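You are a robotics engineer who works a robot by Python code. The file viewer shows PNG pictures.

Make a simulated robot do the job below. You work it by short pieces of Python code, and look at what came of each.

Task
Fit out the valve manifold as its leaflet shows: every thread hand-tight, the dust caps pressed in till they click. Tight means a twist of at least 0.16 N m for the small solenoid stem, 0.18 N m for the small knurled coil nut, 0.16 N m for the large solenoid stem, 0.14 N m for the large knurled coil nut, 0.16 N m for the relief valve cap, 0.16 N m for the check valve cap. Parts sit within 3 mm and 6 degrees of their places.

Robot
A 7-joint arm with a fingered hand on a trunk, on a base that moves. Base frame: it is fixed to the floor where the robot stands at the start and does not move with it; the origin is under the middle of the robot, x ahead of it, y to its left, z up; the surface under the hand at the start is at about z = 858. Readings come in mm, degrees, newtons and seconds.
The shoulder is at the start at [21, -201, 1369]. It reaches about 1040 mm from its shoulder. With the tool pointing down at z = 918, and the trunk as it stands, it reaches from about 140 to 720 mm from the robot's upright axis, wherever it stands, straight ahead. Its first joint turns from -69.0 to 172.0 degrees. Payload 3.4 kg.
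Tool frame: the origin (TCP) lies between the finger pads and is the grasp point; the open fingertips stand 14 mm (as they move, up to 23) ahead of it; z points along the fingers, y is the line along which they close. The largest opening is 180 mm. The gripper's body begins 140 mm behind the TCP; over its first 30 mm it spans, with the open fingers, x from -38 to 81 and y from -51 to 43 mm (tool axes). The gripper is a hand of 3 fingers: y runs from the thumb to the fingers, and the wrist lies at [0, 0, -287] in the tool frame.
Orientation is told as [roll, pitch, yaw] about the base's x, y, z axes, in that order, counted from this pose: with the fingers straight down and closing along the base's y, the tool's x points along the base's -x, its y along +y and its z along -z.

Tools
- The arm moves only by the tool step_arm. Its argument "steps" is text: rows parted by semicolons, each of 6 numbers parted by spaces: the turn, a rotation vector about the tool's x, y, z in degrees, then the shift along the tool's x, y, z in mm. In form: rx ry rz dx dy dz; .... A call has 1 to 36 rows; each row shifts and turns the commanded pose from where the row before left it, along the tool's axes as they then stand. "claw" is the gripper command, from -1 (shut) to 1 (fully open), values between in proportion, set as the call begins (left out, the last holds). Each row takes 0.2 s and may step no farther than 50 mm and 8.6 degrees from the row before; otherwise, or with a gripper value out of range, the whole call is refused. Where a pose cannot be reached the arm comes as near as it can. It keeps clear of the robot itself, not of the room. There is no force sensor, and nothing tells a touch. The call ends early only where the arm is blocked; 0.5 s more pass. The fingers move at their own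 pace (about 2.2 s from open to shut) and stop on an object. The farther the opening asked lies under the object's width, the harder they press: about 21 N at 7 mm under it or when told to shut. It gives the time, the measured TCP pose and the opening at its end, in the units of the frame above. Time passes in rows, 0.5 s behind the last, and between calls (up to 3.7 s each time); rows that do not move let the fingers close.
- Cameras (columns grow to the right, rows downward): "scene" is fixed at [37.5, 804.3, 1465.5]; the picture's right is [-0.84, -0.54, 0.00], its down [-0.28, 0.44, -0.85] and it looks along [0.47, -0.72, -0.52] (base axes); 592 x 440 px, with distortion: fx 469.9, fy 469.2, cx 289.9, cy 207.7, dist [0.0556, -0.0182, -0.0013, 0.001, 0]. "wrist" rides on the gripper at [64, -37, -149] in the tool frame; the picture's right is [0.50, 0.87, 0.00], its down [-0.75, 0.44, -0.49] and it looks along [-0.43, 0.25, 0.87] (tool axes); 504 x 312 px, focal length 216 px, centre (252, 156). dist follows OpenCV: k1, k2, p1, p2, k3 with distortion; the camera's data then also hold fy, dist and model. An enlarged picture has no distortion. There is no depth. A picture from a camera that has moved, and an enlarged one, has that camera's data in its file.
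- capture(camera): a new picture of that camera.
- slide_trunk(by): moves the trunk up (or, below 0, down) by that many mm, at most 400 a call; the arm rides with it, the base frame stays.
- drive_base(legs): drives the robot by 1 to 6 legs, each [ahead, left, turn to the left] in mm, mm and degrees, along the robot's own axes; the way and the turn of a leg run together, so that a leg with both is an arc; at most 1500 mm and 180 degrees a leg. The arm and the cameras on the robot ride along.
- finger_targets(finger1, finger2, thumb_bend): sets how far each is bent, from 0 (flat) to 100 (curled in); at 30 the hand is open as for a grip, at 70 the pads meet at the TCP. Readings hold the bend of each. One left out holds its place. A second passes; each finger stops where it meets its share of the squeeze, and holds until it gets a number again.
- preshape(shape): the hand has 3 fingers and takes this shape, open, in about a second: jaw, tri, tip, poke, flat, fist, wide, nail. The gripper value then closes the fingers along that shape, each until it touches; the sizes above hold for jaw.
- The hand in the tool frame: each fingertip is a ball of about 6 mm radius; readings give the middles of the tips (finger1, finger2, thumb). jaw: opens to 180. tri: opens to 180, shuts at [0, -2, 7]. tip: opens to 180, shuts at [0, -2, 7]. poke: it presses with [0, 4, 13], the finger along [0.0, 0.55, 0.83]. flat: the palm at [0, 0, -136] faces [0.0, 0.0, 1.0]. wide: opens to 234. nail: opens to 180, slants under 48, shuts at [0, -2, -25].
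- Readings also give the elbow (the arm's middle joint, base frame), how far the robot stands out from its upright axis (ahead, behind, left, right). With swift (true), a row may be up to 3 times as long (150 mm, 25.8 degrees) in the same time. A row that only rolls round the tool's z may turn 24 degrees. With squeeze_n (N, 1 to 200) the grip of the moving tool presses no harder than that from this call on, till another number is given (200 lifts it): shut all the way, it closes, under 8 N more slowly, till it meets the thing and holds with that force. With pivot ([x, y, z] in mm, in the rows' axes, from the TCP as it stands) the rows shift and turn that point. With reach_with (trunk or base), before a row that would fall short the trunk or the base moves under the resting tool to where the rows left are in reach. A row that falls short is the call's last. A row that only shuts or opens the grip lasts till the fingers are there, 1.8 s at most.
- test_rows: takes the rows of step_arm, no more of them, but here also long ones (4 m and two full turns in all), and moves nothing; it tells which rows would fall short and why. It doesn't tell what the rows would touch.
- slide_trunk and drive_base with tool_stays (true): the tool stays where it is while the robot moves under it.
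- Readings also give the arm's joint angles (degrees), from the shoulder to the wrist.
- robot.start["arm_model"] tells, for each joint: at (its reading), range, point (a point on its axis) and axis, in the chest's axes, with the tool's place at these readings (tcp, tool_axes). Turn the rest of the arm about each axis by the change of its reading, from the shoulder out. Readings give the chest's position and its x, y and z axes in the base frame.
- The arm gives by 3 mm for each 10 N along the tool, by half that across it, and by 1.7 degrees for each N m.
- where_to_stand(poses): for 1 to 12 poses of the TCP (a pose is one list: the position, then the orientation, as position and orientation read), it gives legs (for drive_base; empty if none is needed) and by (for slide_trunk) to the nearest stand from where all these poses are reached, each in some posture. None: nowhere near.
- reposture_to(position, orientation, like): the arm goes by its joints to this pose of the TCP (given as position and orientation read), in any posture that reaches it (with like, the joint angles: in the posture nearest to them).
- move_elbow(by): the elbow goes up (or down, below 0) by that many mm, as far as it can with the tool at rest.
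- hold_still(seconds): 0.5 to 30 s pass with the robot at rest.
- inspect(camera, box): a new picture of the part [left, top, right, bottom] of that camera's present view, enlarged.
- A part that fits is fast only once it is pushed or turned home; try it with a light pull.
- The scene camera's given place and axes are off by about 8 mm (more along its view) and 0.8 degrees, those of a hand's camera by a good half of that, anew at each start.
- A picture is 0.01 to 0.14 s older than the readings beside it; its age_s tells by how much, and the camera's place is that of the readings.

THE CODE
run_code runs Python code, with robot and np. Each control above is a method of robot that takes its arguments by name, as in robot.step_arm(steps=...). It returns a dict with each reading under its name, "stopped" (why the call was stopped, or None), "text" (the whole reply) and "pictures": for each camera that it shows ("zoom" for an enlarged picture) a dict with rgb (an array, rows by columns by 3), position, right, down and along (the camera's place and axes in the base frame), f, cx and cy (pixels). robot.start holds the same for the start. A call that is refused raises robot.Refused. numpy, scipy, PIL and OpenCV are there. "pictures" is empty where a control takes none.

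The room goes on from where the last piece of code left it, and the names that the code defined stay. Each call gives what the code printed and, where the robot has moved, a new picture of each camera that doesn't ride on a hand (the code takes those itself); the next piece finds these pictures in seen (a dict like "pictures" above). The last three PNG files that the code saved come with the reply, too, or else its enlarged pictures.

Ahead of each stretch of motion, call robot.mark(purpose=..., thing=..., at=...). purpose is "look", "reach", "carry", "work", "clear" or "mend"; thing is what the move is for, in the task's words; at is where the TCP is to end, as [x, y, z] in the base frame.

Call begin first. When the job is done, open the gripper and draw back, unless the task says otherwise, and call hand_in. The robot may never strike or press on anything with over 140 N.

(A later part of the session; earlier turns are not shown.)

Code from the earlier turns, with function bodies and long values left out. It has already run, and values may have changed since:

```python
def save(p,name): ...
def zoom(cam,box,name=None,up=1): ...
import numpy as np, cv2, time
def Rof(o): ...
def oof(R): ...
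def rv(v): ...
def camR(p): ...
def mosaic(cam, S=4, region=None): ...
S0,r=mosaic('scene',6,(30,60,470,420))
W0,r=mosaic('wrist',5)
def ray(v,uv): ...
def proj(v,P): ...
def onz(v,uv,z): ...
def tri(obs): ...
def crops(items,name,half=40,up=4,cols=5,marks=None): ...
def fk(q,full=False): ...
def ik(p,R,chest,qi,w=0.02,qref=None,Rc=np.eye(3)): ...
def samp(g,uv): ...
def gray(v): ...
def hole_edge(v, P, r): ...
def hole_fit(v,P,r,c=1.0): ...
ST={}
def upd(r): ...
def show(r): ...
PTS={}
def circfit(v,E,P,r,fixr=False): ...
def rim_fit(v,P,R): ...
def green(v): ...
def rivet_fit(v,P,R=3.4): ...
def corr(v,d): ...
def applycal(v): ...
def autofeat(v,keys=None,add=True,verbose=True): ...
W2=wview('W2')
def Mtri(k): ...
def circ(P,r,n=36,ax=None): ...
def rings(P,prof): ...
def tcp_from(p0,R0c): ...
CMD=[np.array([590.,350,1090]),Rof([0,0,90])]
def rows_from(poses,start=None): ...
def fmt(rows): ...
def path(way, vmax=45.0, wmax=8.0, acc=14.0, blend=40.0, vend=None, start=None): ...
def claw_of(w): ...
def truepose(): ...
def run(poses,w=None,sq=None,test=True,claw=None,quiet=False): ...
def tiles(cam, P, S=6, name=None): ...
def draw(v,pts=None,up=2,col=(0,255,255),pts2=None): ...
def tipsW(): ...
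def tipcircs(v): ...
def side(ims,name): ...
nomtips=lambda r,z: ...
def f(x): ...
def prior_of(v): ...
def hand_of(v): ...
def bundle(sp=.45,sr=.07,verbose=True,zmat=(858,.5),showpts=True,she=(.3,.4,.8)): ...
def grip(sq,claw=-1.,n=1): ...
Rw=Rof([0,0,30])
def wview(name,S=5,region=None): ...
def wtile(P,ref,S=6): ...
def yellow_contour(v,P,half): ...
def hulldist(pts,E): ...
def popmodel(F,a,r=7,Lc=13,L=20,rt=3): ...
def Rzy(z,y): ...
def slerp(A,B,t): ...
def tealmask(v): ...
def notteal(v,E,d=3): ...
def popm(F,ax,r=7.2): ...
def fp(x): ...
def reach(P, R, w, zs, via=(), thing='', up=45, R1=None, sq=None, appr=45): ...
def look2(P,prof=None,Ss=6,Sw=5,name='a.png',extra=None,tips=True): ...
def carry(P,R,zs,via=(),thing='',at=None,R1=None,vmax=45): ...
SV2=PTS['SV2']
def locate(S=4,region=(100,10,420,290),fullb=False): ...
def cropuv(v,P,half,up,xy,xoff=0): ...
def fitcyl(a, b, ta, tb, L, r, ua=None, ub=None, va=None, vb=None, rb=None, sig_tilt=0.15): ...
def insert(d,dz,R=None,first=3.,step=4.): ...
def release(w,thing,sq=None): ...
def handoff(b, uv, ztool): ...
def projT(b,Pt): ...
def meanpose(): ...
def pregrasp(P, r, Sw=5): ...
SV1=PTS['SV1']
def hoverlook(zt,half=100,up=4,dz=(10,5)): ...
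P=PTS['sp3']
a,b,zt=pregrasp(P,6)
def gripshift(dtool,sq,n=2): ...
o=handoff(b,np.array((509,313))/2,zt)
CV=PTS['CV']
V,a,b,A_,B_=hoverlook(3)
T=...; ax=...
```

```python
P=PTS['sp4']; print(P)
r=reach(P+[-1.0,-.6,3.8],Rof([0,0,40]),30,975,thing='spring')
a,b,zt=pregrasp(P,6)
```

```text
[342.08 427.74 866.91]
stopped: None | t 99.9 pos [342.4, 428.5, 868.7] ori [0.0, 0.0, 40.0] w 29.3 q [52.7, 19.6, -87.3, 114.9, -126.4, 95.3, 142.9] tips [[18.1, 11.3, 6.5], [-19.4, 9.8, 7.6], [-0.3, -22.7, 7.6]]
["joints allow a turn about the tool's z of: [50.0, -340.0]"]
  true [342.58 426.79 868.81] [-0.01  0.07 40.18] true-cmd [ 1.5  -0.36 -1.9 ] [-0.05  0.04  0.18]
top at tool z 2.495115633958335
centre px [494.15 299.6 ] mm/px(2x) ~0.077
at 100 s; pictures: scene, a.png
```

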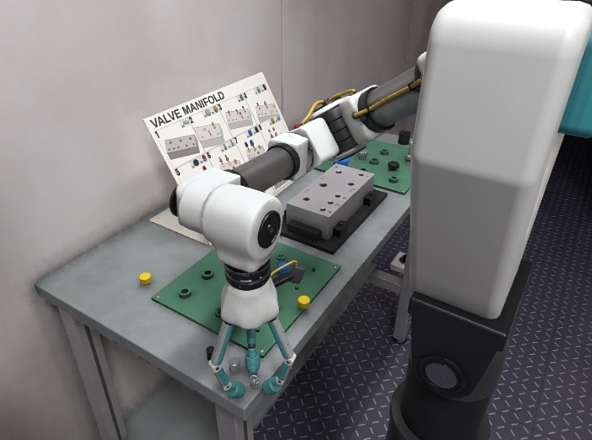

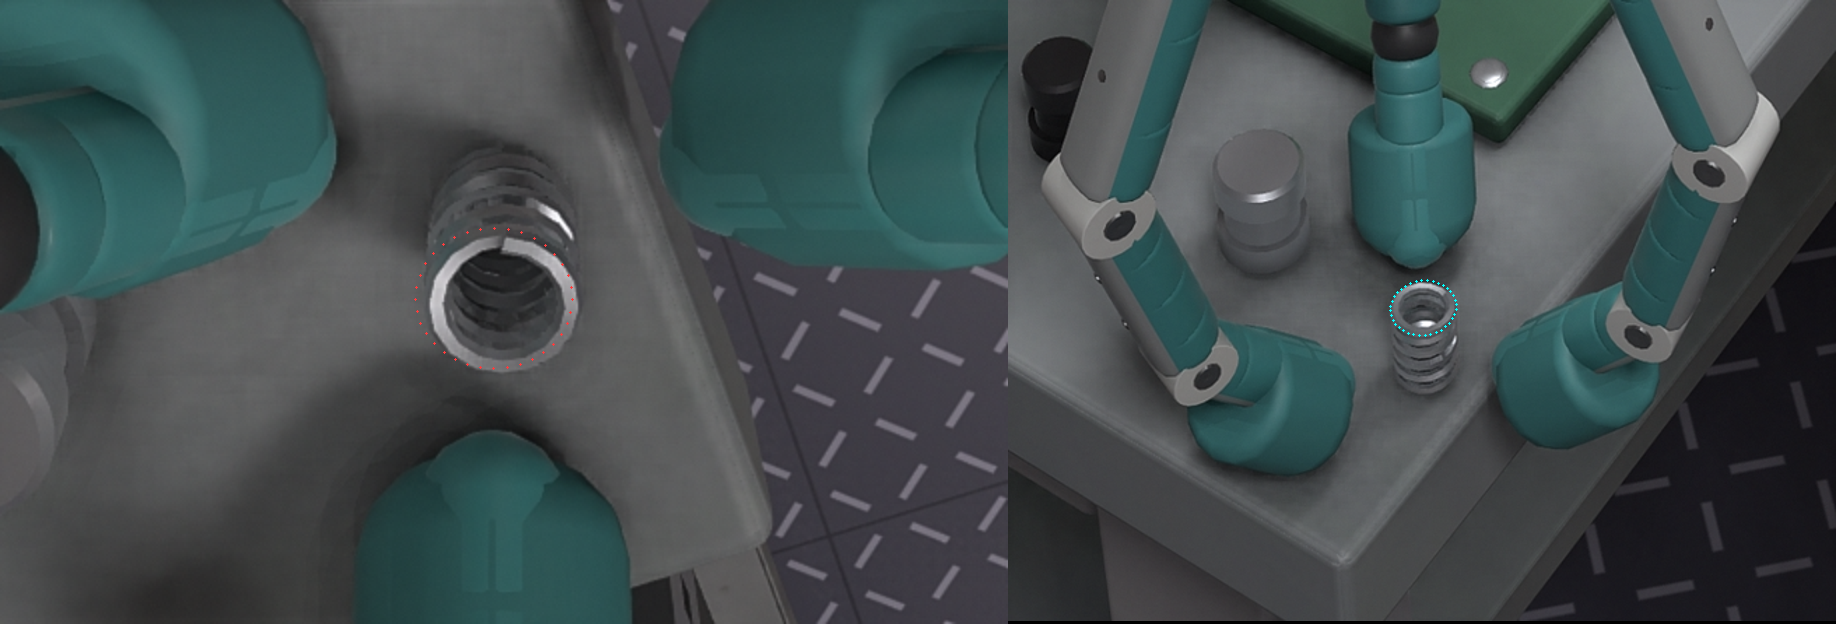

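```python
r=grip(7,n=2)
RV=PTS['RV']; r=carry(np.r_[RV[:2]+[-.5,-.5],950],Rw,985,thing='spring',at=np.r_[RV[:2],937])
V,a,b,A_,B_=hoverlook(3)
```

```text
stopped: None | t 101.5 pos [342.2, 426.3, 869.1] ori [0.0, 0.0, 40.0] w 7.4 q [52.6, 19.7, -87.4, 114.9, -126.5, 95.2, 142.8] tips [[11.5, 6.0, 7.1], [-8.5, 4.0, 7.1], [-0.7, -7.7, 7.0]]
["joints allow a turn about the tool's z of: [50.0, -340.0]"]
  bend [67.0, 69.0, 69.0] true [342.84 426.21 866.89]
stopped: None | t 106.6 pos [516.7, -158.6, 948.4] ori [-0.2, -0.1, 30.0] w 6.6 q [55.6, 82.9, -70.4, 86.2, -93.7, 74.8, 63.4] tips [[11.5, 6.0, 7.1], [-7.1, 4.8, 7.0], [-0.7, -7.7, 7.0]]
["joints allow a turn about the tool's z of: [110.0, -230.0]"]
  true [ 514.88 -158.23  947.22] [-0.31 -0.1  30.05] true-cmd [ 0.46  0.95 -2.78] [-0.22 -0.24  0.05]
W17 ['T', 'SV2', 'SV1', 'r5'] res 1.94 hand [ 516.07 -158.65  947.52] [-0.21 -0.05 30.  ] hand-cmd [ 1.65  0.53 -2.48]
at 107 s; pictures: scene, a.png
```

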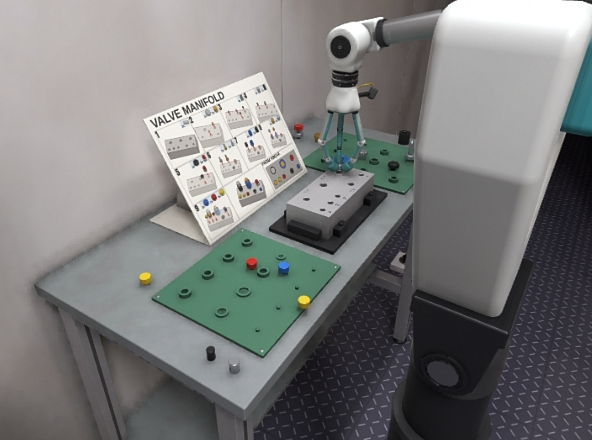

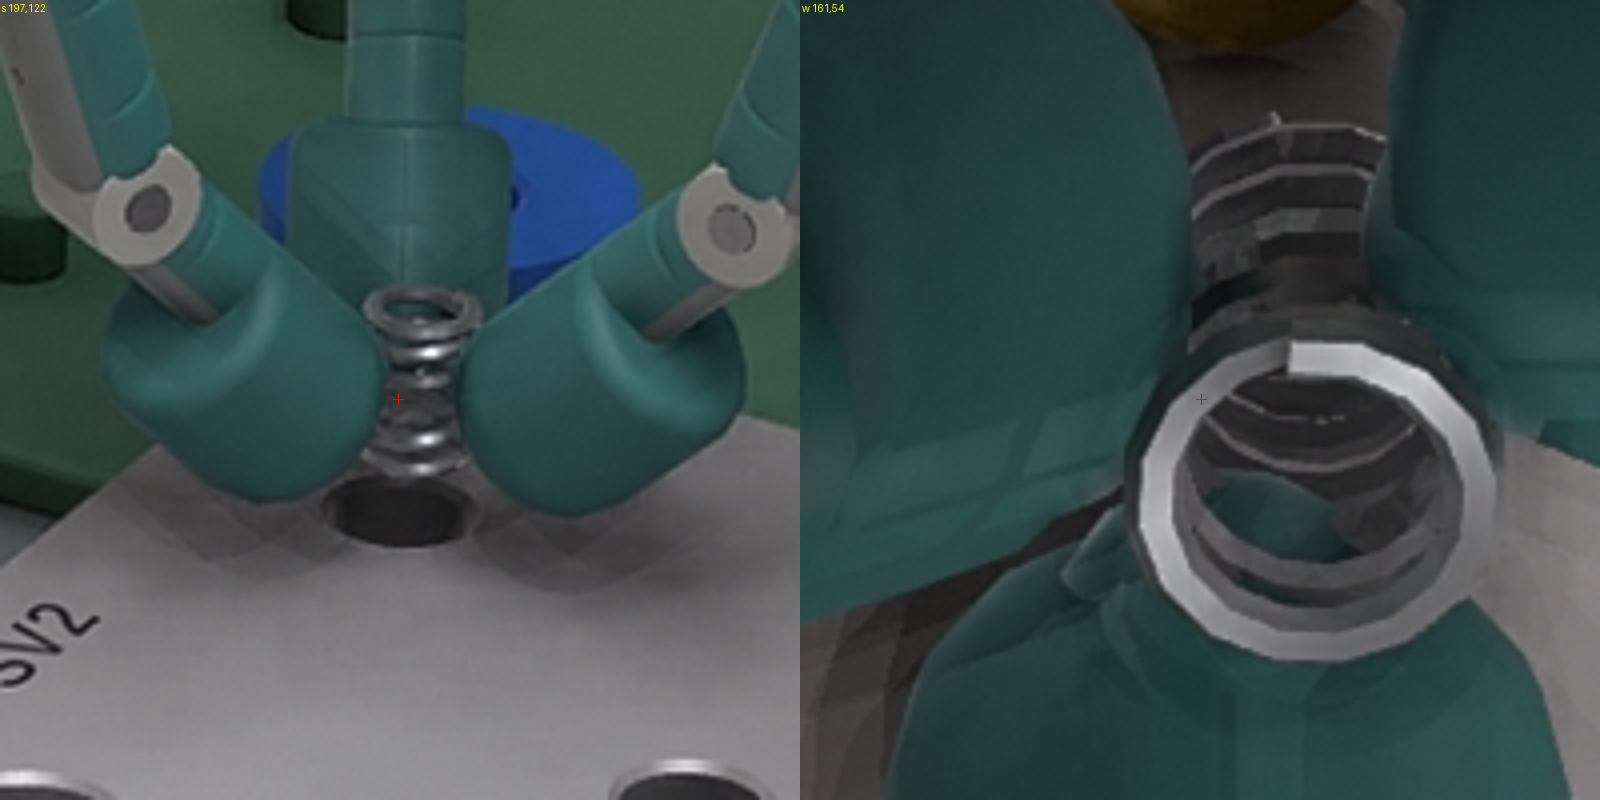

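```python
T,ax=fitcyl(a,b,A_((421,311)),B_((1317,498)),17.5,6,ua=A_((413,0))[0],ub=B_((1312,0))[0],va=A_((0,483))[1],vb=B_((0,110))[1]); print(RV)
assert np.degrees(np.arccos(-ax[2]))<6 and np.linalg.norm((RV-T)[:2])<5
r=insert(RV-(T+ax*13),ST['true'][0][2]-936.7,first=3.5)
r=release(32,'spring')
look2(RV+[0,0,0],None,tips=False,name='b.png');
```

```text
top [ 513.02 -156.7   946.54] bottom [ 512.93 -156.73  929.04] tilt 0.3 [-0. -0. -1.] res 0.19
[ 514.92 -158.68  921.76]
stopped: None | t 108.1 pos [517.5, -161.8, 938.4] ori [-0.2, -0.1, 30.0] w 6.6 q [54.9, 82.2, -70.7, 85.0, -93.8, 73.7, 62.7] tips [[11.5, 6.0, 7.1], [-7.1, 4.8, 7.0], [-0.7, -7.7, 7.0]]
["joints allow a turn about the tool's z of: [110.0, -230.0]"]
  true [ 518.37 -161.08  937.64] [-0.27 -0.1  30.02] true-cmd [ 1.99  0.07 -1.54] [-0.19 -0.22  0.02]
stopped: None | t 109.5 pos [517.3, -161.8, 938.4] ori [-0.2, -0.1, 30.0] w 31.5 q [54.9, 82.2, -70.7, 85.0, -93.8, 73.8, 62.8] tips [[19.1, 10.6, 7.0], [-18.9, 11.2, 7.6], [-0.4, -21.7, 6.6]]
["joints allow a turn about the tool's z of: [110.0, -230.0]"]
at 110 s; pictures: scene, b.png
```

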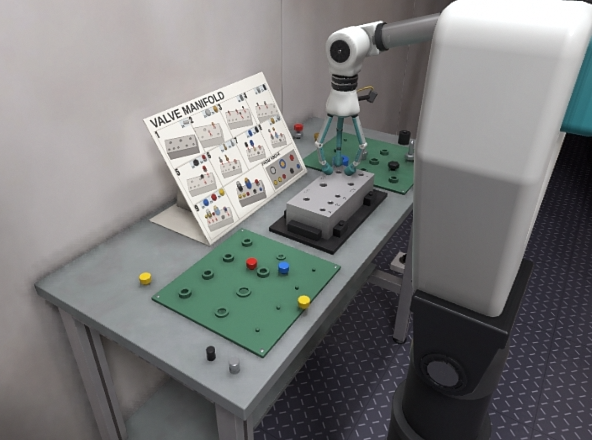

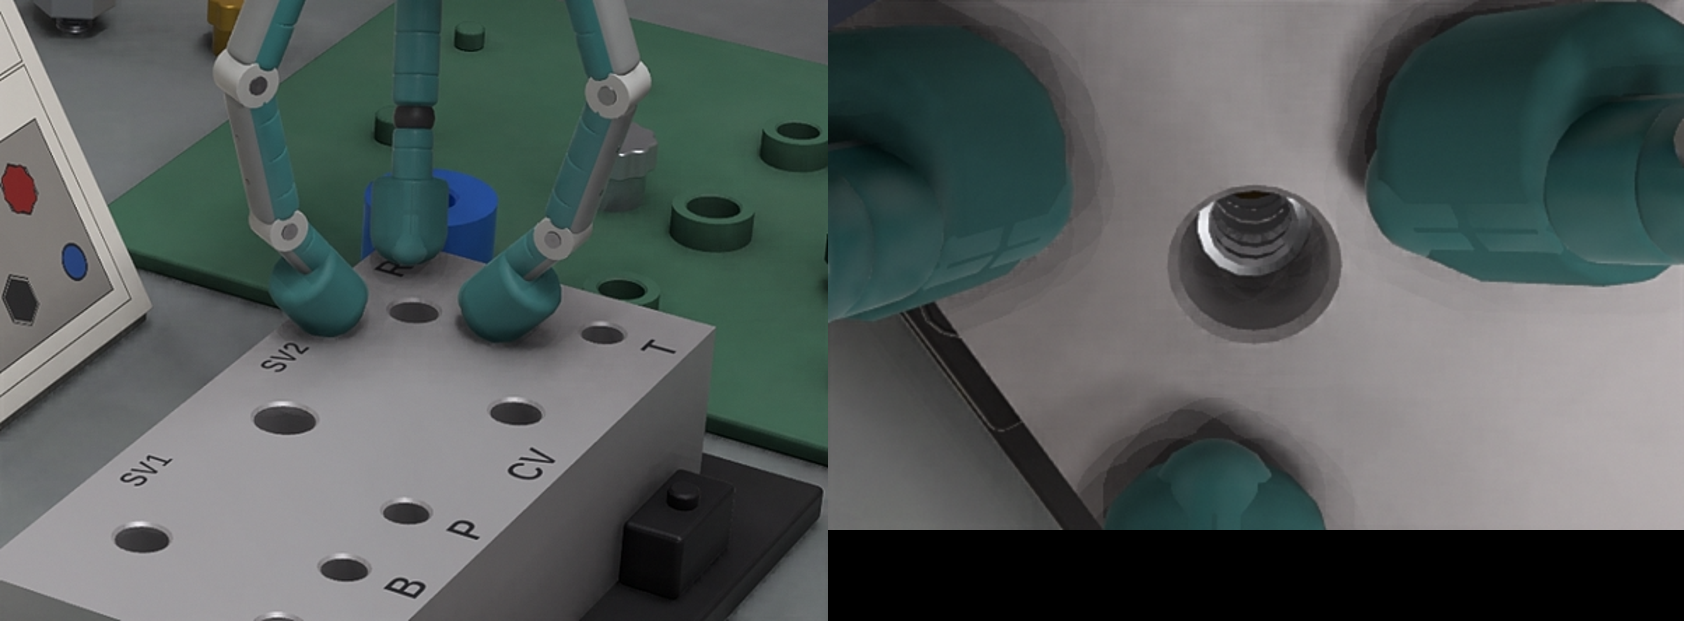

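```python
BIAS=np.array([1.3,.2,-1.5])
P=PTS['spoolG']; print(P)
r=reach(P-BIAS+[0,0,3.3],Rof([0,0,40]),35,975,thing='large spool')
a,b,zt=pregrasp(P,7.6)
```

```text
[385.76 421.37 871.43]
stopped: None | t 114.5 pos [384.3, 422.9, 874.7] ori [0.0, 0.0, 40.1] w 34.4 q [56.4, 20.9, -86.5, 110.7, -122.7, 92.7, 138.2] tips [[21.2, 12.7, 7.3], [-20.1, 12.3, 8.0], [0.1, -24.1, 7.0]]
["joints allow a turn about the tool's z of: [50.0, -320.0]"]
  true [386.75 422.84 874.5 ] [ 0.01  0.01 39.95] true-cmd [ 2.29  1.66 -1.73] [ 0.    0.01 -0.05]
top at tool z 3.712586518263265
centre px [498.21 328.5 ] mm/px(2x) ~0.077
at 115 s; pictures: scene, a.png
```

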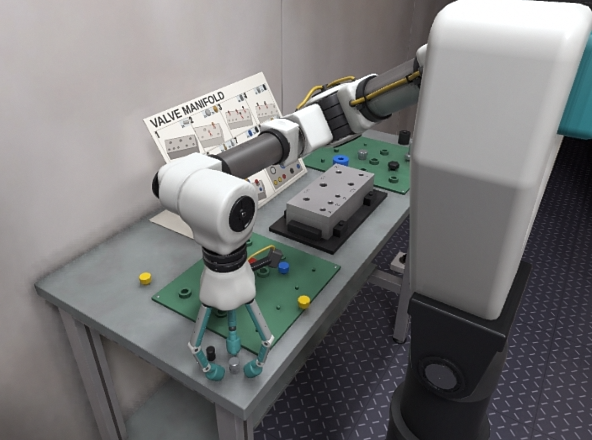

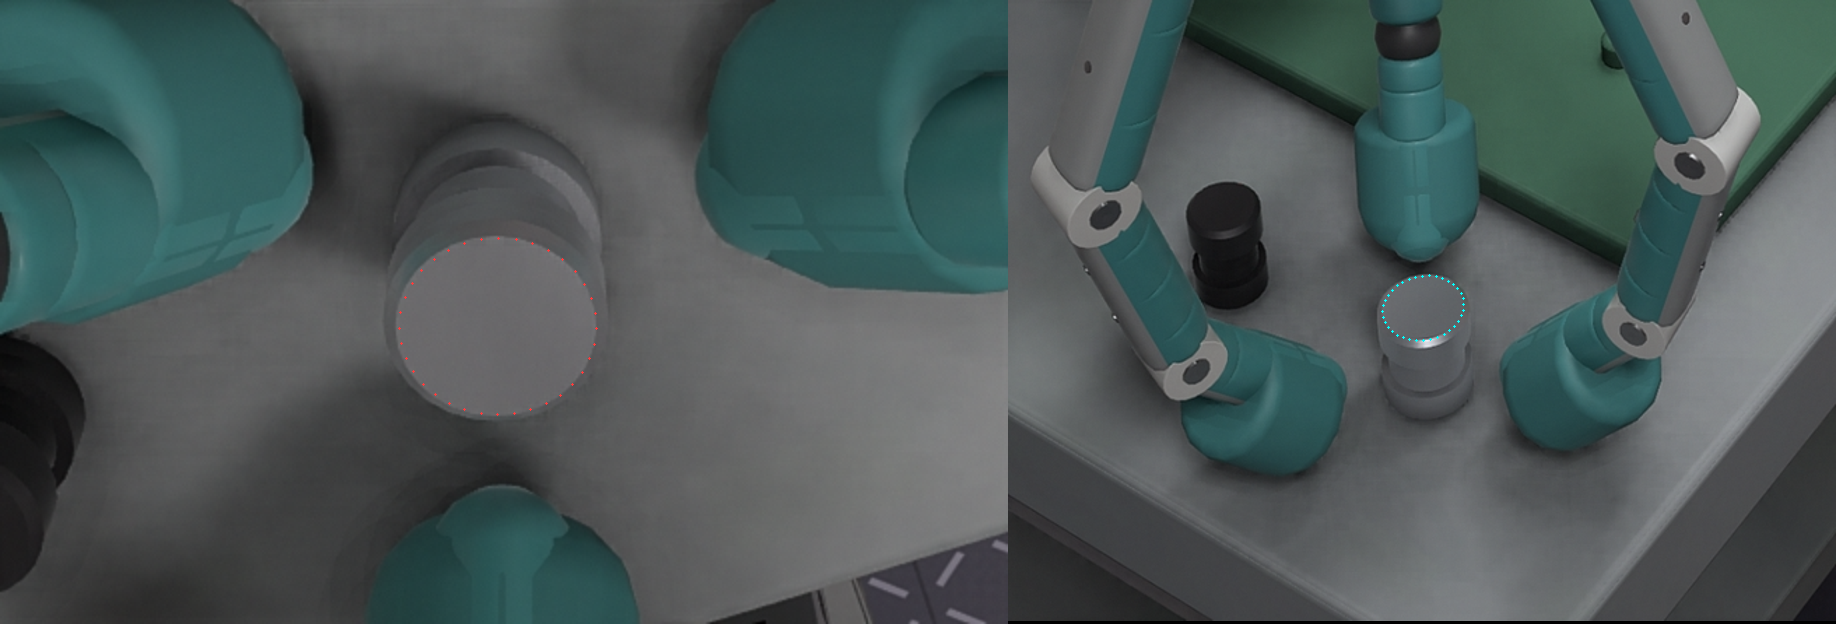

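```python
r=grip(7,n=2)
r=carry(np.r_[SV2[:2],954.5]-BIAS,Rw,990,thing='large spool',at=np.r_[SV2[:2],937])
V,a,b,A_,B_=hoverlook(3,dz=(12,8))
crops([(V,proj(V,PTS[k]),k) for k in ('RV','CV')],'b.png',60,5,2)
```

```text
stopped: None | t 116.0 pos [384.3, 423.0, 874.6] ori [0.0, 0.0, 40.1] w 14.4 q [56.4, 20.9, -86.6, 110.7, -122.7, 92.7, 138.2] tips [[10.7, 5.7, 7.8], [-10.3, 6.2, 6.7], [-0.4, -13.2, 6.8]]
["joints allow a turn about the tool's z of: [50.0, -320.0]"]
  bend [67.0, 68.0, 66.0] true [386.73 422.94 874.4 ]
stopped: None | t 120.2 pos [513.1, -78.7, 955.4] ori [-0.2, 0.2, 29.8] w 14.5 q [56.5, 80.1, -69.7, 96.3, -97.6, 77.9, 76.4] tips [[10.7, 5.7, 7.8], [-10.3, 6.2, 6.7], [-0.4, -13.2, 6.8]]
["joints allow a turn about the tool's z of: [90.0, -240.0]"]
  true [512.81 -78.5  955.91] [-0.2   0.14 29.77] true-cmd [ 0.38  0.4  -0.09] [-0.25  0.02 -0.23]
W18 ['RV', 'CV', 'A', 'SV1', 'r6'] res 1.59 hand [513.34 -78.44 954.97] [-0.13  0.12 29.84] hand-cmd [ 0.9   0.46 -1.03]
at 120 s; pictures: scene, a.png, b.png
```

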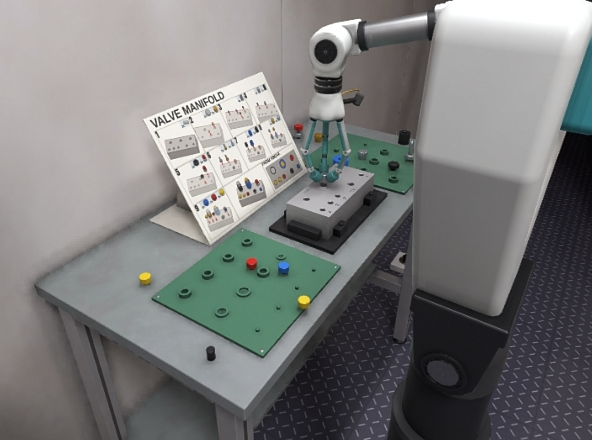

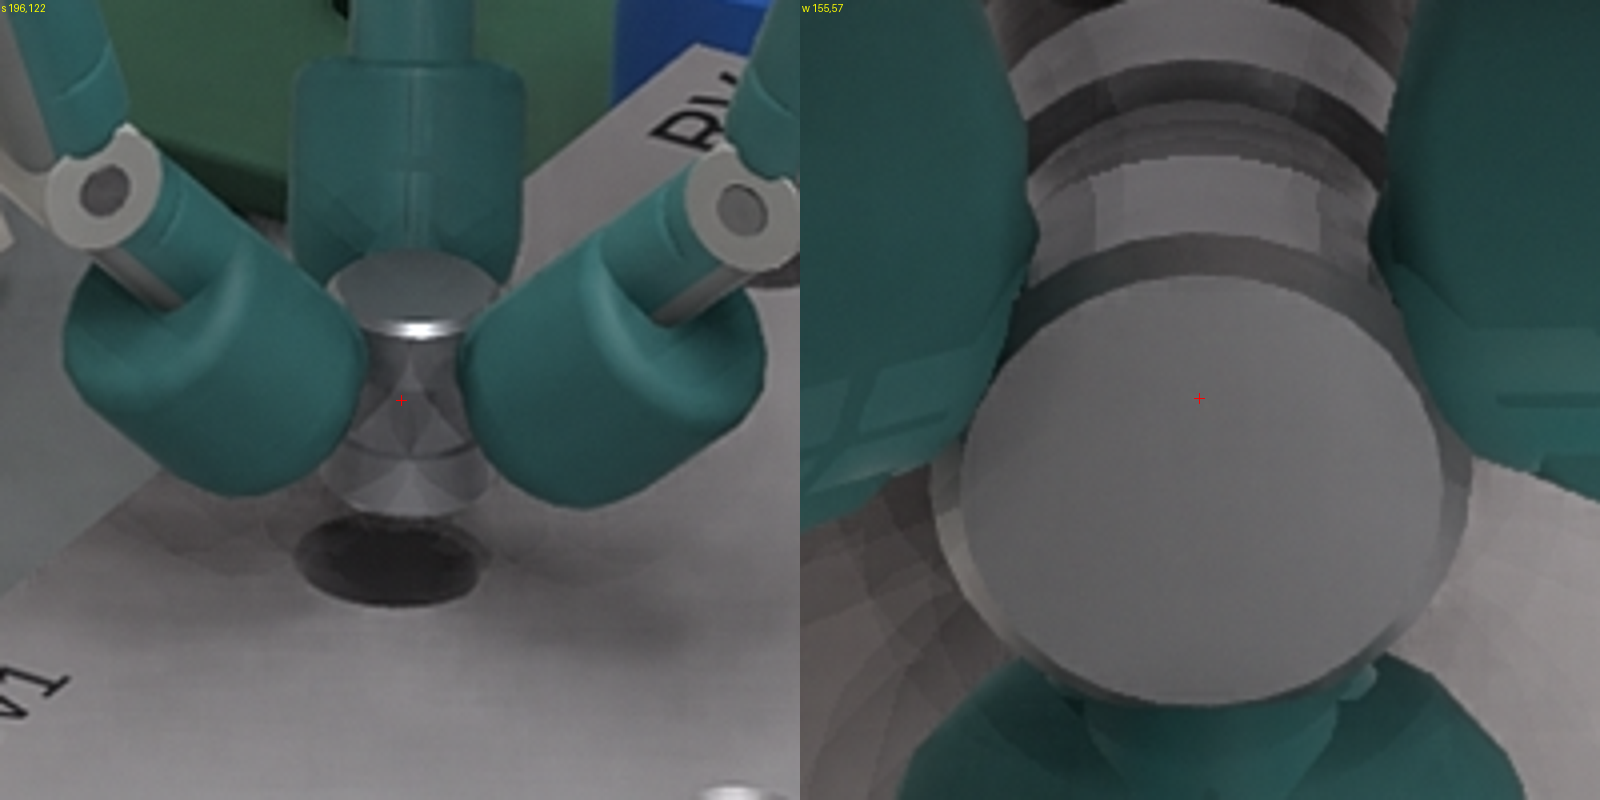

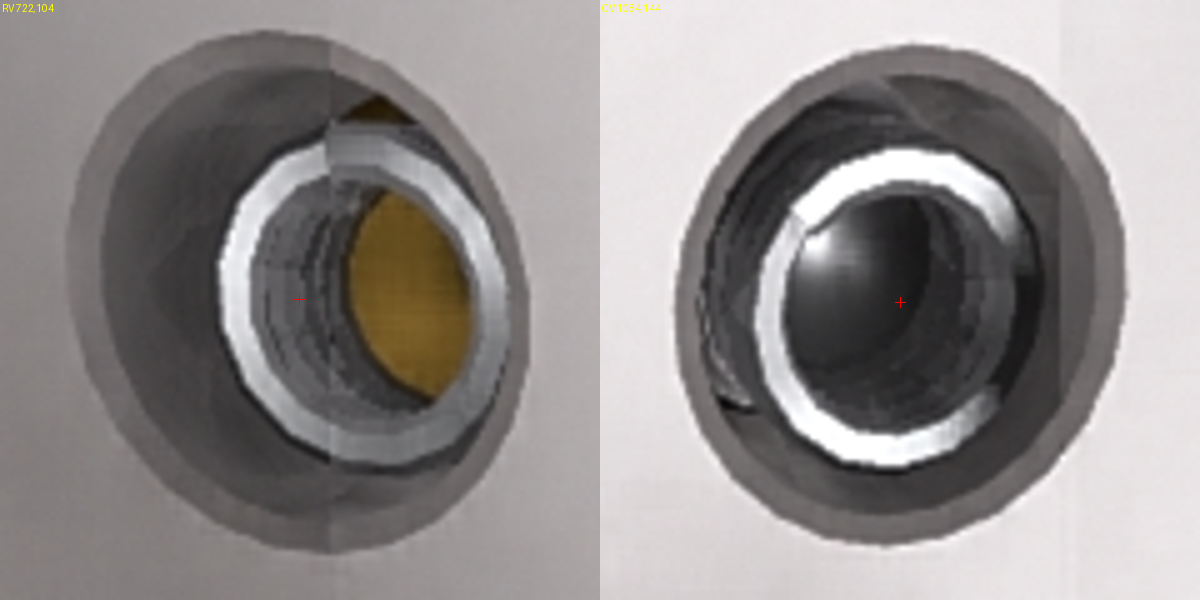

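```python
uvc=np.round(proj(V,PTS['CV'])).astype(int)-60; uvr=np.round(proj(V,PTS['RV'])).astype(int)-60; print(uvc,uvr)
Ec=(np.array([(755,320),(770,250),(830,173),(910,148),(990,180),(1040,250),(1000,405),(950,450),(880,466),(810,437),(765,375)])-[600,0])/5+uvc
Er=np.array([(220,280),(240,200),(300,150),(380,138),(460,190),(507,310),(480,410),(390,463),(310,448),(245,375)])/5+uvr
for nm,E in (('CV',Ec),('RV',Er)):
  for dep in (8,10,12,14):
    P_,r_,_,res=circfit(V,E,PTS[nm]-[0,0,dep],6); print(nm,dep,P_-PTS[nm],round(r_,2))
# inner bottom rim
Ecb=(np.array([(930,250),(918,315),(880,360),(830,378),(920,205)])-[600,0])/5+uvc
Erb=np.array([(350,280),(360,220),(385,190),(365,345),(400,388),(430,403)])/5+uvr
for nm,E in (('CV',Ecb),('RV',Erb)):
  for dep in (26,28,30):
    P_,r_,_,res=circfit(V,E,PTS[nm]-[0,0,dep],4.5,fixr=True); print(nm,'bottom',dep,P_-PTS[nm],res)
T,ax=fitcyl(a,b,A_((414,287)),B_((1203,490)),21,7.7,ua=A_((405,0))[0],ub=B_((1203,0))[0],va=A_((0,517))[1],vb=B_((0,-4))[1],rb=8.6); print(SV2)
```

```text
[1084  144] [722 104]
CV 8 [-0.53  1.19 -8.  ] 5.57
CV 10 [ -0.7    1.45 -10.  ] 5.63
CV 12 [ -0.87   1.7  -12.  ] 5.69
CV 14 [ -1.04   1.96 -14.  ] 5.75
RV 8 [-0.34  0.61 -8.  ] 5.5
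RV 10 [  0.08   0.43 -10.  ] 5.56
RV 12 [  0.49   0.26 -12.  ] 5.62
RV 14 [  0.91   0.09 -14.  ] 5.68
CV bottom 26 [ -0.1    0.37 -26.  ] [-0.04  0.05  0.03 -0.08 -0.02]
CV bottom 28 [ -0.28   0.64 -28.  ] [-0.04  0.04  0.03 -0.06 -0.01]
CV bottom 30 [ -0.47   0.91 -30.  ] [-0.04  0.03  0.02 -0.04  0.  ]
RV bottom 26 [ -0.19   0.65 -26.  ] [-0.09  0.04 -0.01  0.02  0.05 -0.04]
RV bottom 28 [  0.24   0.47 -28.  ] [-0.1   0.04  0.01  0.01  0.05 -0.02]
RV bottom 30 [  0.68   0.29 -30.  ] [-0.12  0.03  0.02 -0.    0.06 -0.01]
top [512.85 -79.06 952.51] bottom [512.88 -79.1  931.51] tilt 0.1 [ 0. -0. -1.] res 0.08
[513.73 -78.7  921.77]
at 120 s; pictures: none, as the robot has not moved
```

```python
r=insert(SV2-(T+ax*21),ST['true'][0][2]-936.7,first=6,step=3)
Tn=np.r_[SV2[:2],T[2]-18.3]
look2(Tn,[(0,7.7)],tips=False,Sw=5,extra=circ(SV2,9.95));
```

```text
stopped: None | t 122.1 pos [514.0, -79.4, 937.9] ori [-0.2, 0.2, 29.8] w 15.2 q [55.1, 79.2, -70.4, 95.0, -98.2, 75.9, 76.2] tips [[10.7, 5.7, 7.8], [-9.7, 5.4, 7.0], [-0.4, -12.6, 5.9]]
["joints allow a turn about the tool's z of: [90.0, -240.0]"]
  true [515.19 -79.04 937.08] [-0.14  0.21 29.77] true-cmd [ 1.9  -0.54 -0.65] [-0.23  0.11 -0.23]
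at 122 s; pictures: scene, a.png
```

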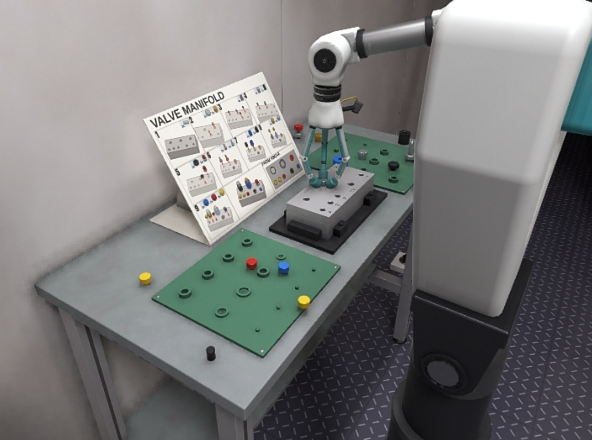

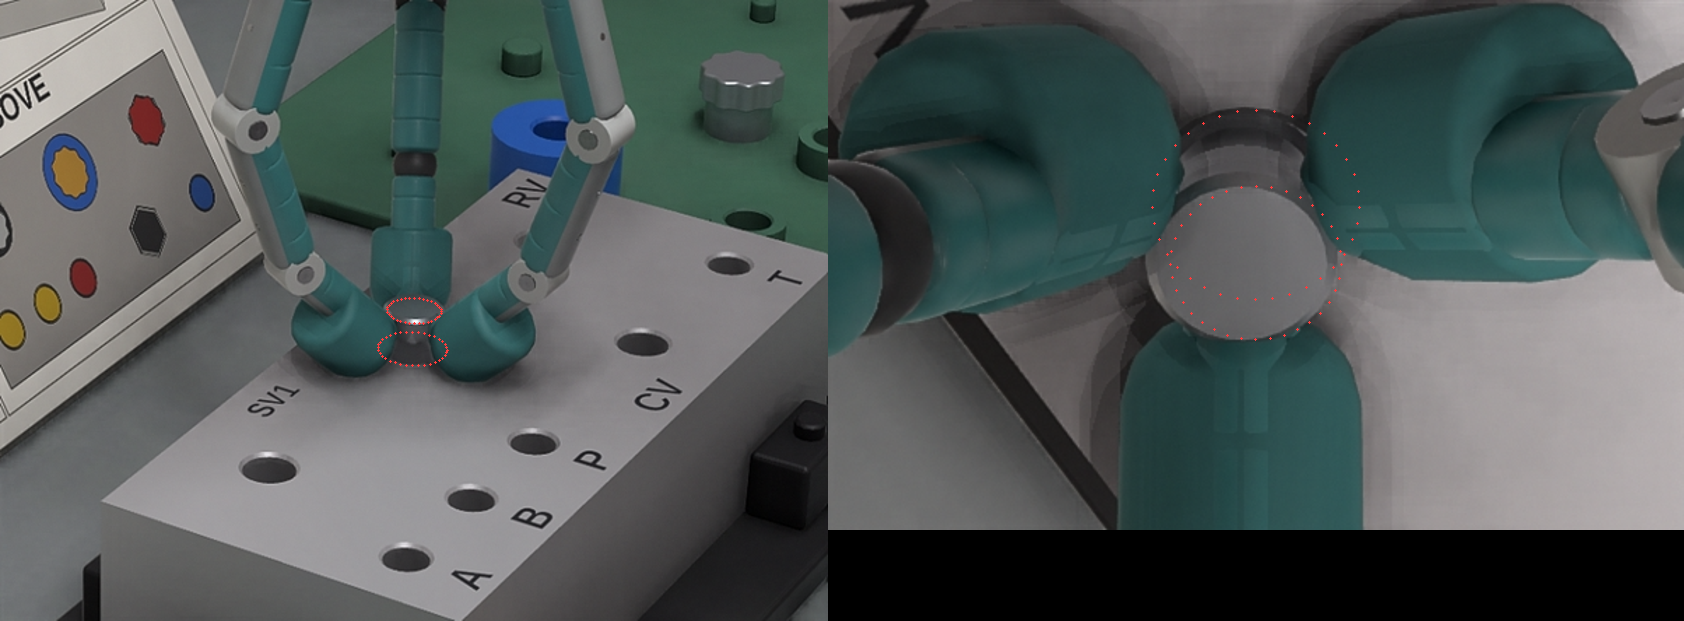

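```python
r=release(32,'large spool')
look2(SV2+[0,0,0],None,tips=False,name='b.png',extra=circ(SV2-[0,0,10],7.7));
```

```text
stopped: None | t 123.2 pos [515.0, -78.5, 936.4] ori [-0.3, 0.1, 29.8] w 31.7 q [55.1, 79.2, -70.4, 94.9, -98.3, 75.8, 76.2] tips [[19.1, 11.0, 7.2], [-19.2, 11.0, 7.1], [-0.1, -21.9, 7.7]]
["joints allow a turn about the tool's z of: [90.0, -240.0]"]
at 123 s; pictures: scene, b.png
```

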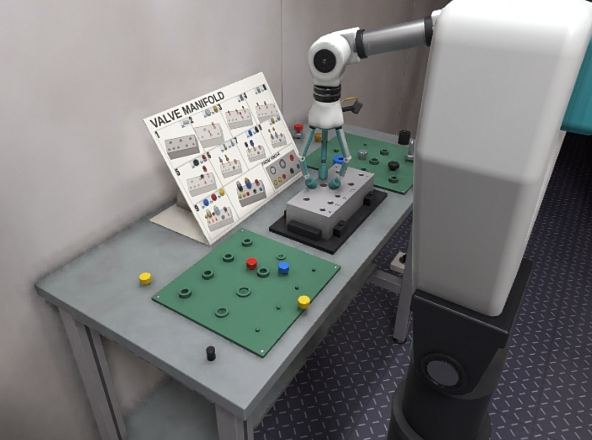

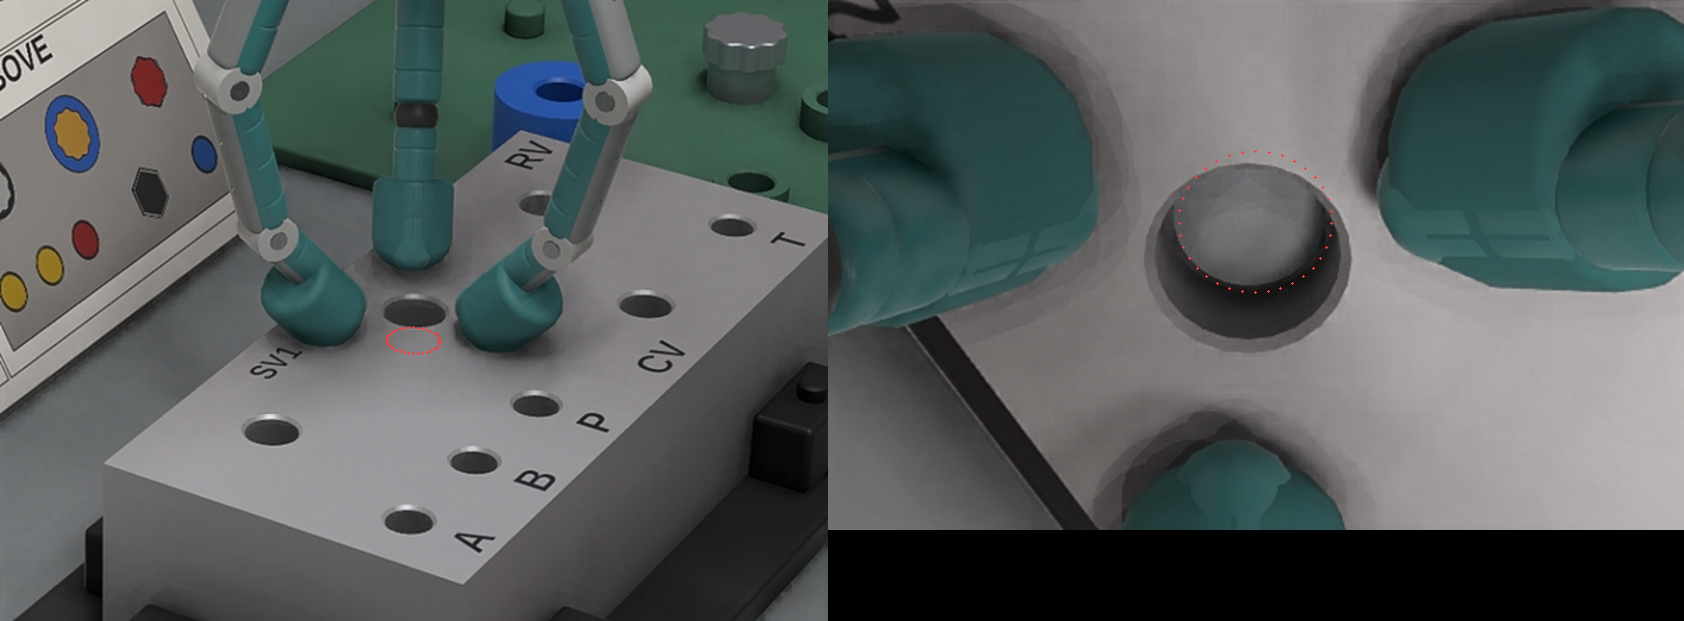

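```python
P=PTS['spoolK']; print(P)
r=reach(P-BIAS+[0,0,3.3],Rof([0,0,40]),32,975,thing='small spool')
a,b,zt=pregrasp(P,6.2)
```

```text
[433.32 423.97 871.48]
stopped: None | t 127.3 pos [434.0, 423.0, 875.0] ori [-0.1, 0.1, 40.0] w 31.2 q [58.1, 20.8, -84.4, 104.0, -120.7, 91.2, 131.6] tips [[19.1, 11.0, 7.2], [-19.2, 11.0, 7.1], [0.3, -23.2, 8.7]]
["joints allow a turn about the tool's z of: [60.0, -310.0]"]
  true [433.8  423.35 873.74] [-0.04  0.12 39.95] true-cmd [ 1.78 -0.41 -2.53] [-0.11  0.07 -0.05]
top at tool z 3.5303590863594536
centre px [495.2  299.56] mm/px(2x) ~0.077
at 127 s; pictures: scene, a.png
```

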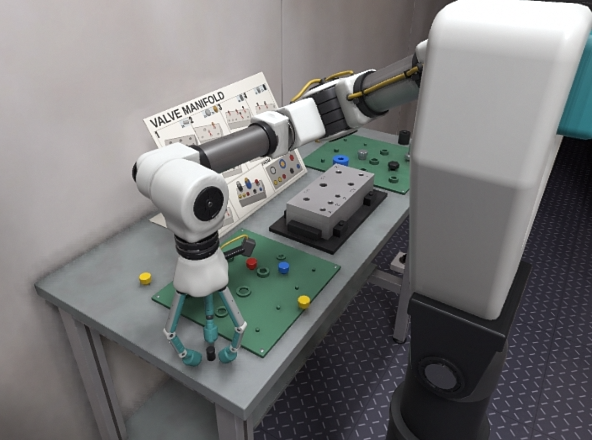

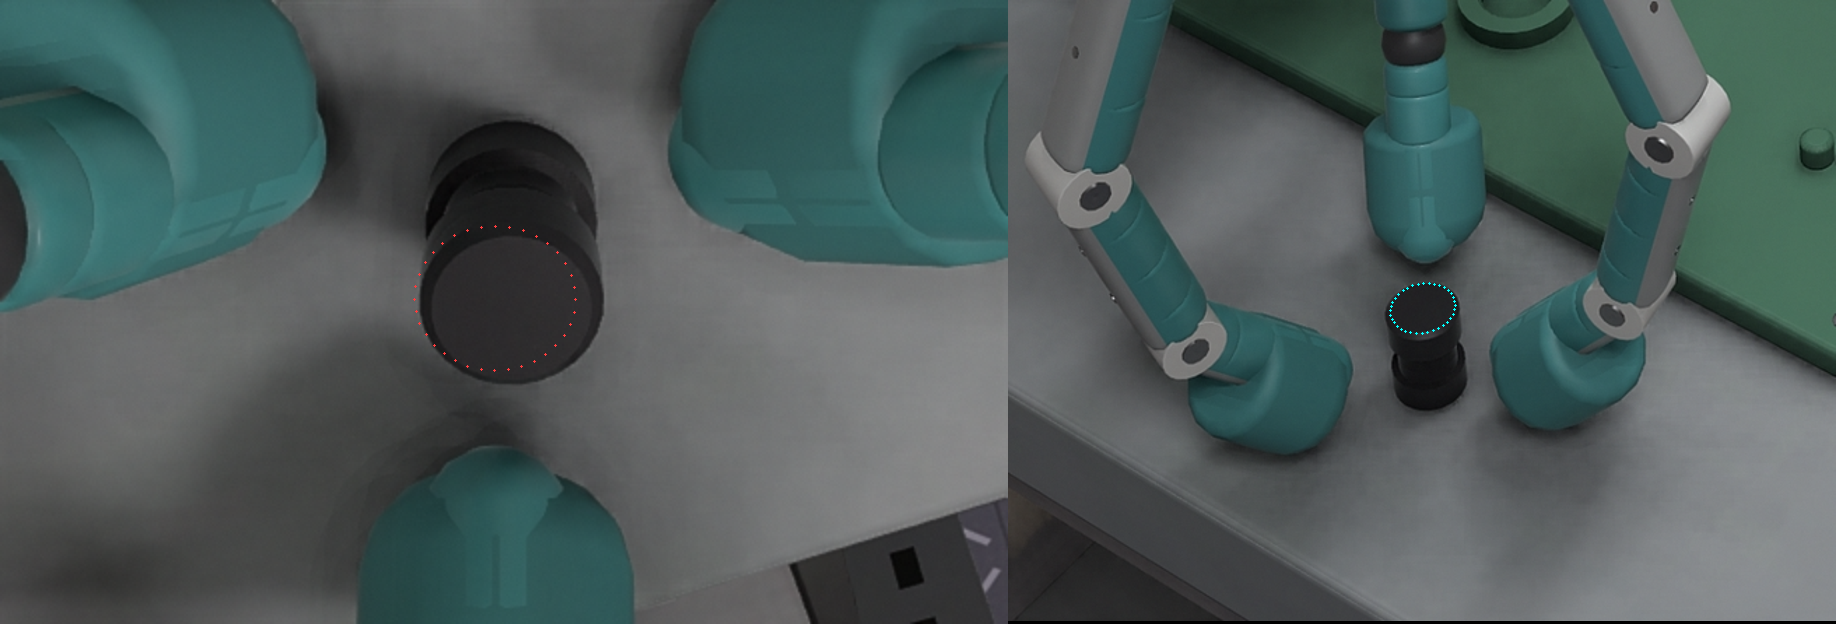

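```python
o=handoff(b,np.array((511,308))/2,2.9); print(o)
r=gripshift([o[0],o[1],0],7)
r=carry(np.r_[SV1[:2],954.5]-BIAS,Rw,990,thing='small spool',at=np.r_[SV1[:2],937])
V,a,b,A_,B_=hoverlook(3,dz=(12,10))
```

```text
[0.26 1.26 2.9 ]
stopped: None | t 128.4 pos [434.6, 423.8, 876.7] ori [0.0, 0.1, 40.0] w 9.9 q [58.0, 20.6, -84.5, 104.1, -120.7, 91.3, 131.9] tips [[11.4, 6.7, 7.3], [-11.1, 6.9, 7.7], [-0.3, -10.4, 7.3]]
["joints allow a turn about the tool's z of: [60.0, -310.0]"]
stopped: None | t 132.3 pos [511.4, 1.6, 956.2] ori [0.0, 0.1, 30.0] w 10.6 q [56.9, 74.6, -68.8, 103.5, -101.3, 81.5, 88.6] tips [[9.8, 6.0, 6.9], [-11.1, 6.9, 7.7], [0.3, -9.1, 7.5]]
["joints allow a turn about the tool's z of: [80.0, -260.0]"]
  true [511.7    0.88 956.11] [ 0.04  0.19 29.77] true-cmd [ 0.49 -0.23  0.11] [-0.06  0.18 -0.23]
W19 ['SV2', 'P', 'B', 'A', 'r5', 'r6'] res 1.17 hand [511.81   1.42 956.16] [-0.02  0.17 29.92] hand-cmd [0.6  0.31 0.16]
at 132 s; pictures: scene, a.png
```

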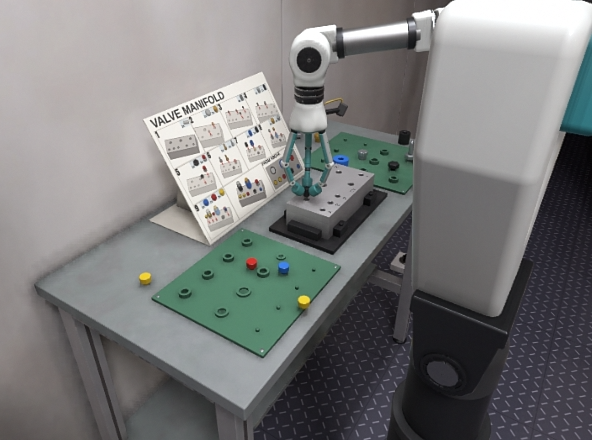

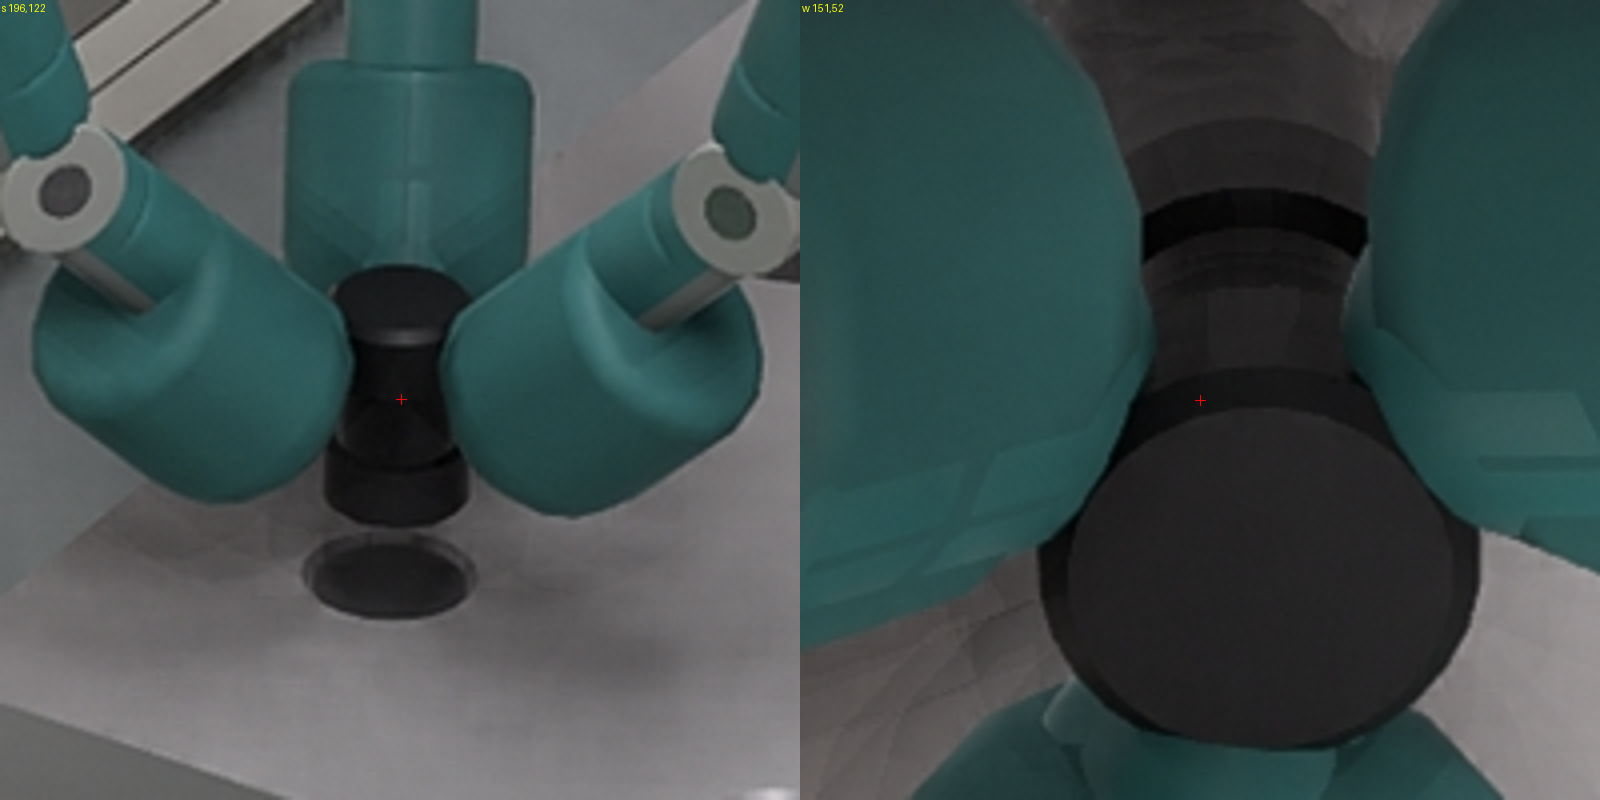

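```python
T,ax=fitcyl(a,b,A_((404,297)),B_((1260,578)),21,6.2,ua=A_((397,0))[0],ub=B_((1253,0))[0],va=A_((0,528))[1],vb=B_((0,117))[1],rb=7.1); print(SV1)
assert np.degrees(np.arccos(-ax[2]))<2.5 and np.linalg.norm((SV1-T)[:2])<5
dz=ST['true'][0][2]-936.9
r=insert(SV1-(T+ax*21),dz,first=7,step=3)
look2(np.r_[SV1[:2],T[2]-dz],[(0,6.2)],tips=False,Sw=5,extra=circ(SV1,8.45));
```

```text
top [510.69   3.49 953.67] bottom [510.8    3.35 932.67] tilt 0.5 [ 0.01 -0.01 -1.  ] res 0.11
[512.51   1.31 921.77]
stopped: None | t 134.0 pos [514.6, -0.9, 936.3] ori [0.0, 0.1, 30.0] w 10.0 q [55.2, 73.8, -69.5, 101.9, -102.3, 79.3, 87.9] tips [[10.0, 6.6, 7.3], [-11.1, 6.9, 7.7], [0.3, -9.1, 7.5]]
["joints allow a turn about the tool's z of: [80.0, -260.0]"]
  true [513.19  -1.21 935.49] [-0.06  0.15 29.87] true-cmd [ 0.27 -0.28 -1.25] [-0.12  0.1  -0.13]
at 134 s; pictures: scene, a.png
```

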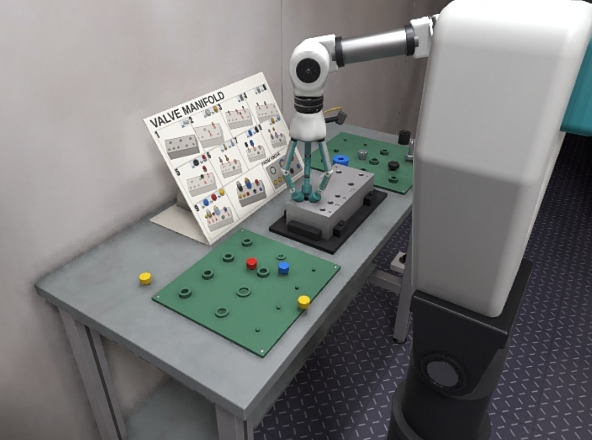

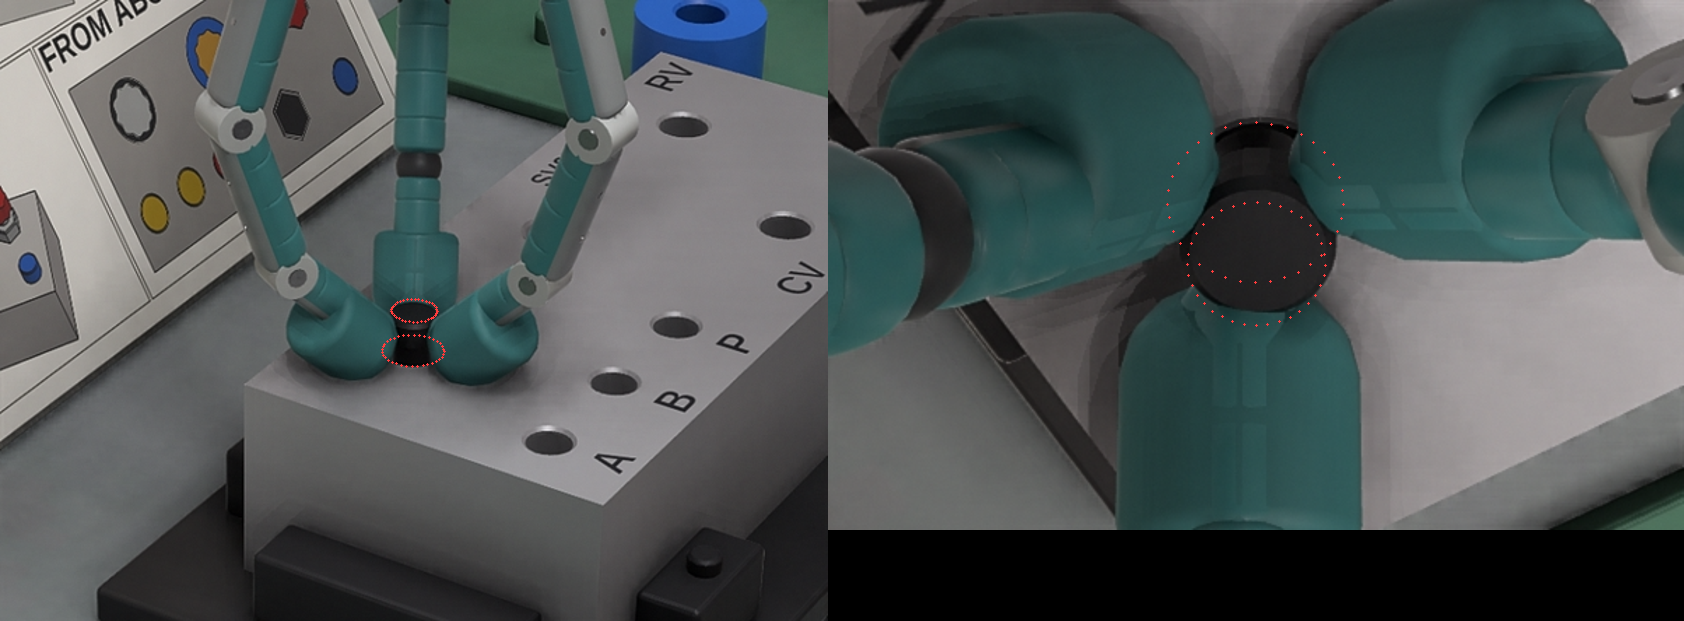

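```python
r=release(32,'small spool')
look2(SV1+[0,0,0],None,tips=False,name='b.png',extra=circ(SV1-[0,0,10],6.2));
G=dict(relief=(800,-423,880),nutB=(735,-441,865),nutS=(553,-386,872),coilB=(566,-268,885),coilK=(499,-579,872),stemS=(430,-447,890),stemB=(424,-534,895),check=(446,-365,872))
crops([(S0,proj(S0,P),k) for k,P in G.items()],'a.png',80,3,4)
crops([(W0,proj(W0,P),k) for k,P in G.items()],'c.png',80,3,4)
```

```text
stopped: None | t 136.6 pos [514.7, 0.1, 936.1] ori [0.0, 0.1, 30.0] w 31.3 q [55.3, 73.7, -69.5, 101.8, -102.3, 79.4, 87.9] tips [[19.3, 11.1, 7.6], [-18.8, 10.3, 6.7], [-0.1, -23.4, 8.2]]
["joints allow a turn about the tool's z of: [80.0, -260.0]"]
at 137 s; pictures: scene, b.png, a.png, c.png
```

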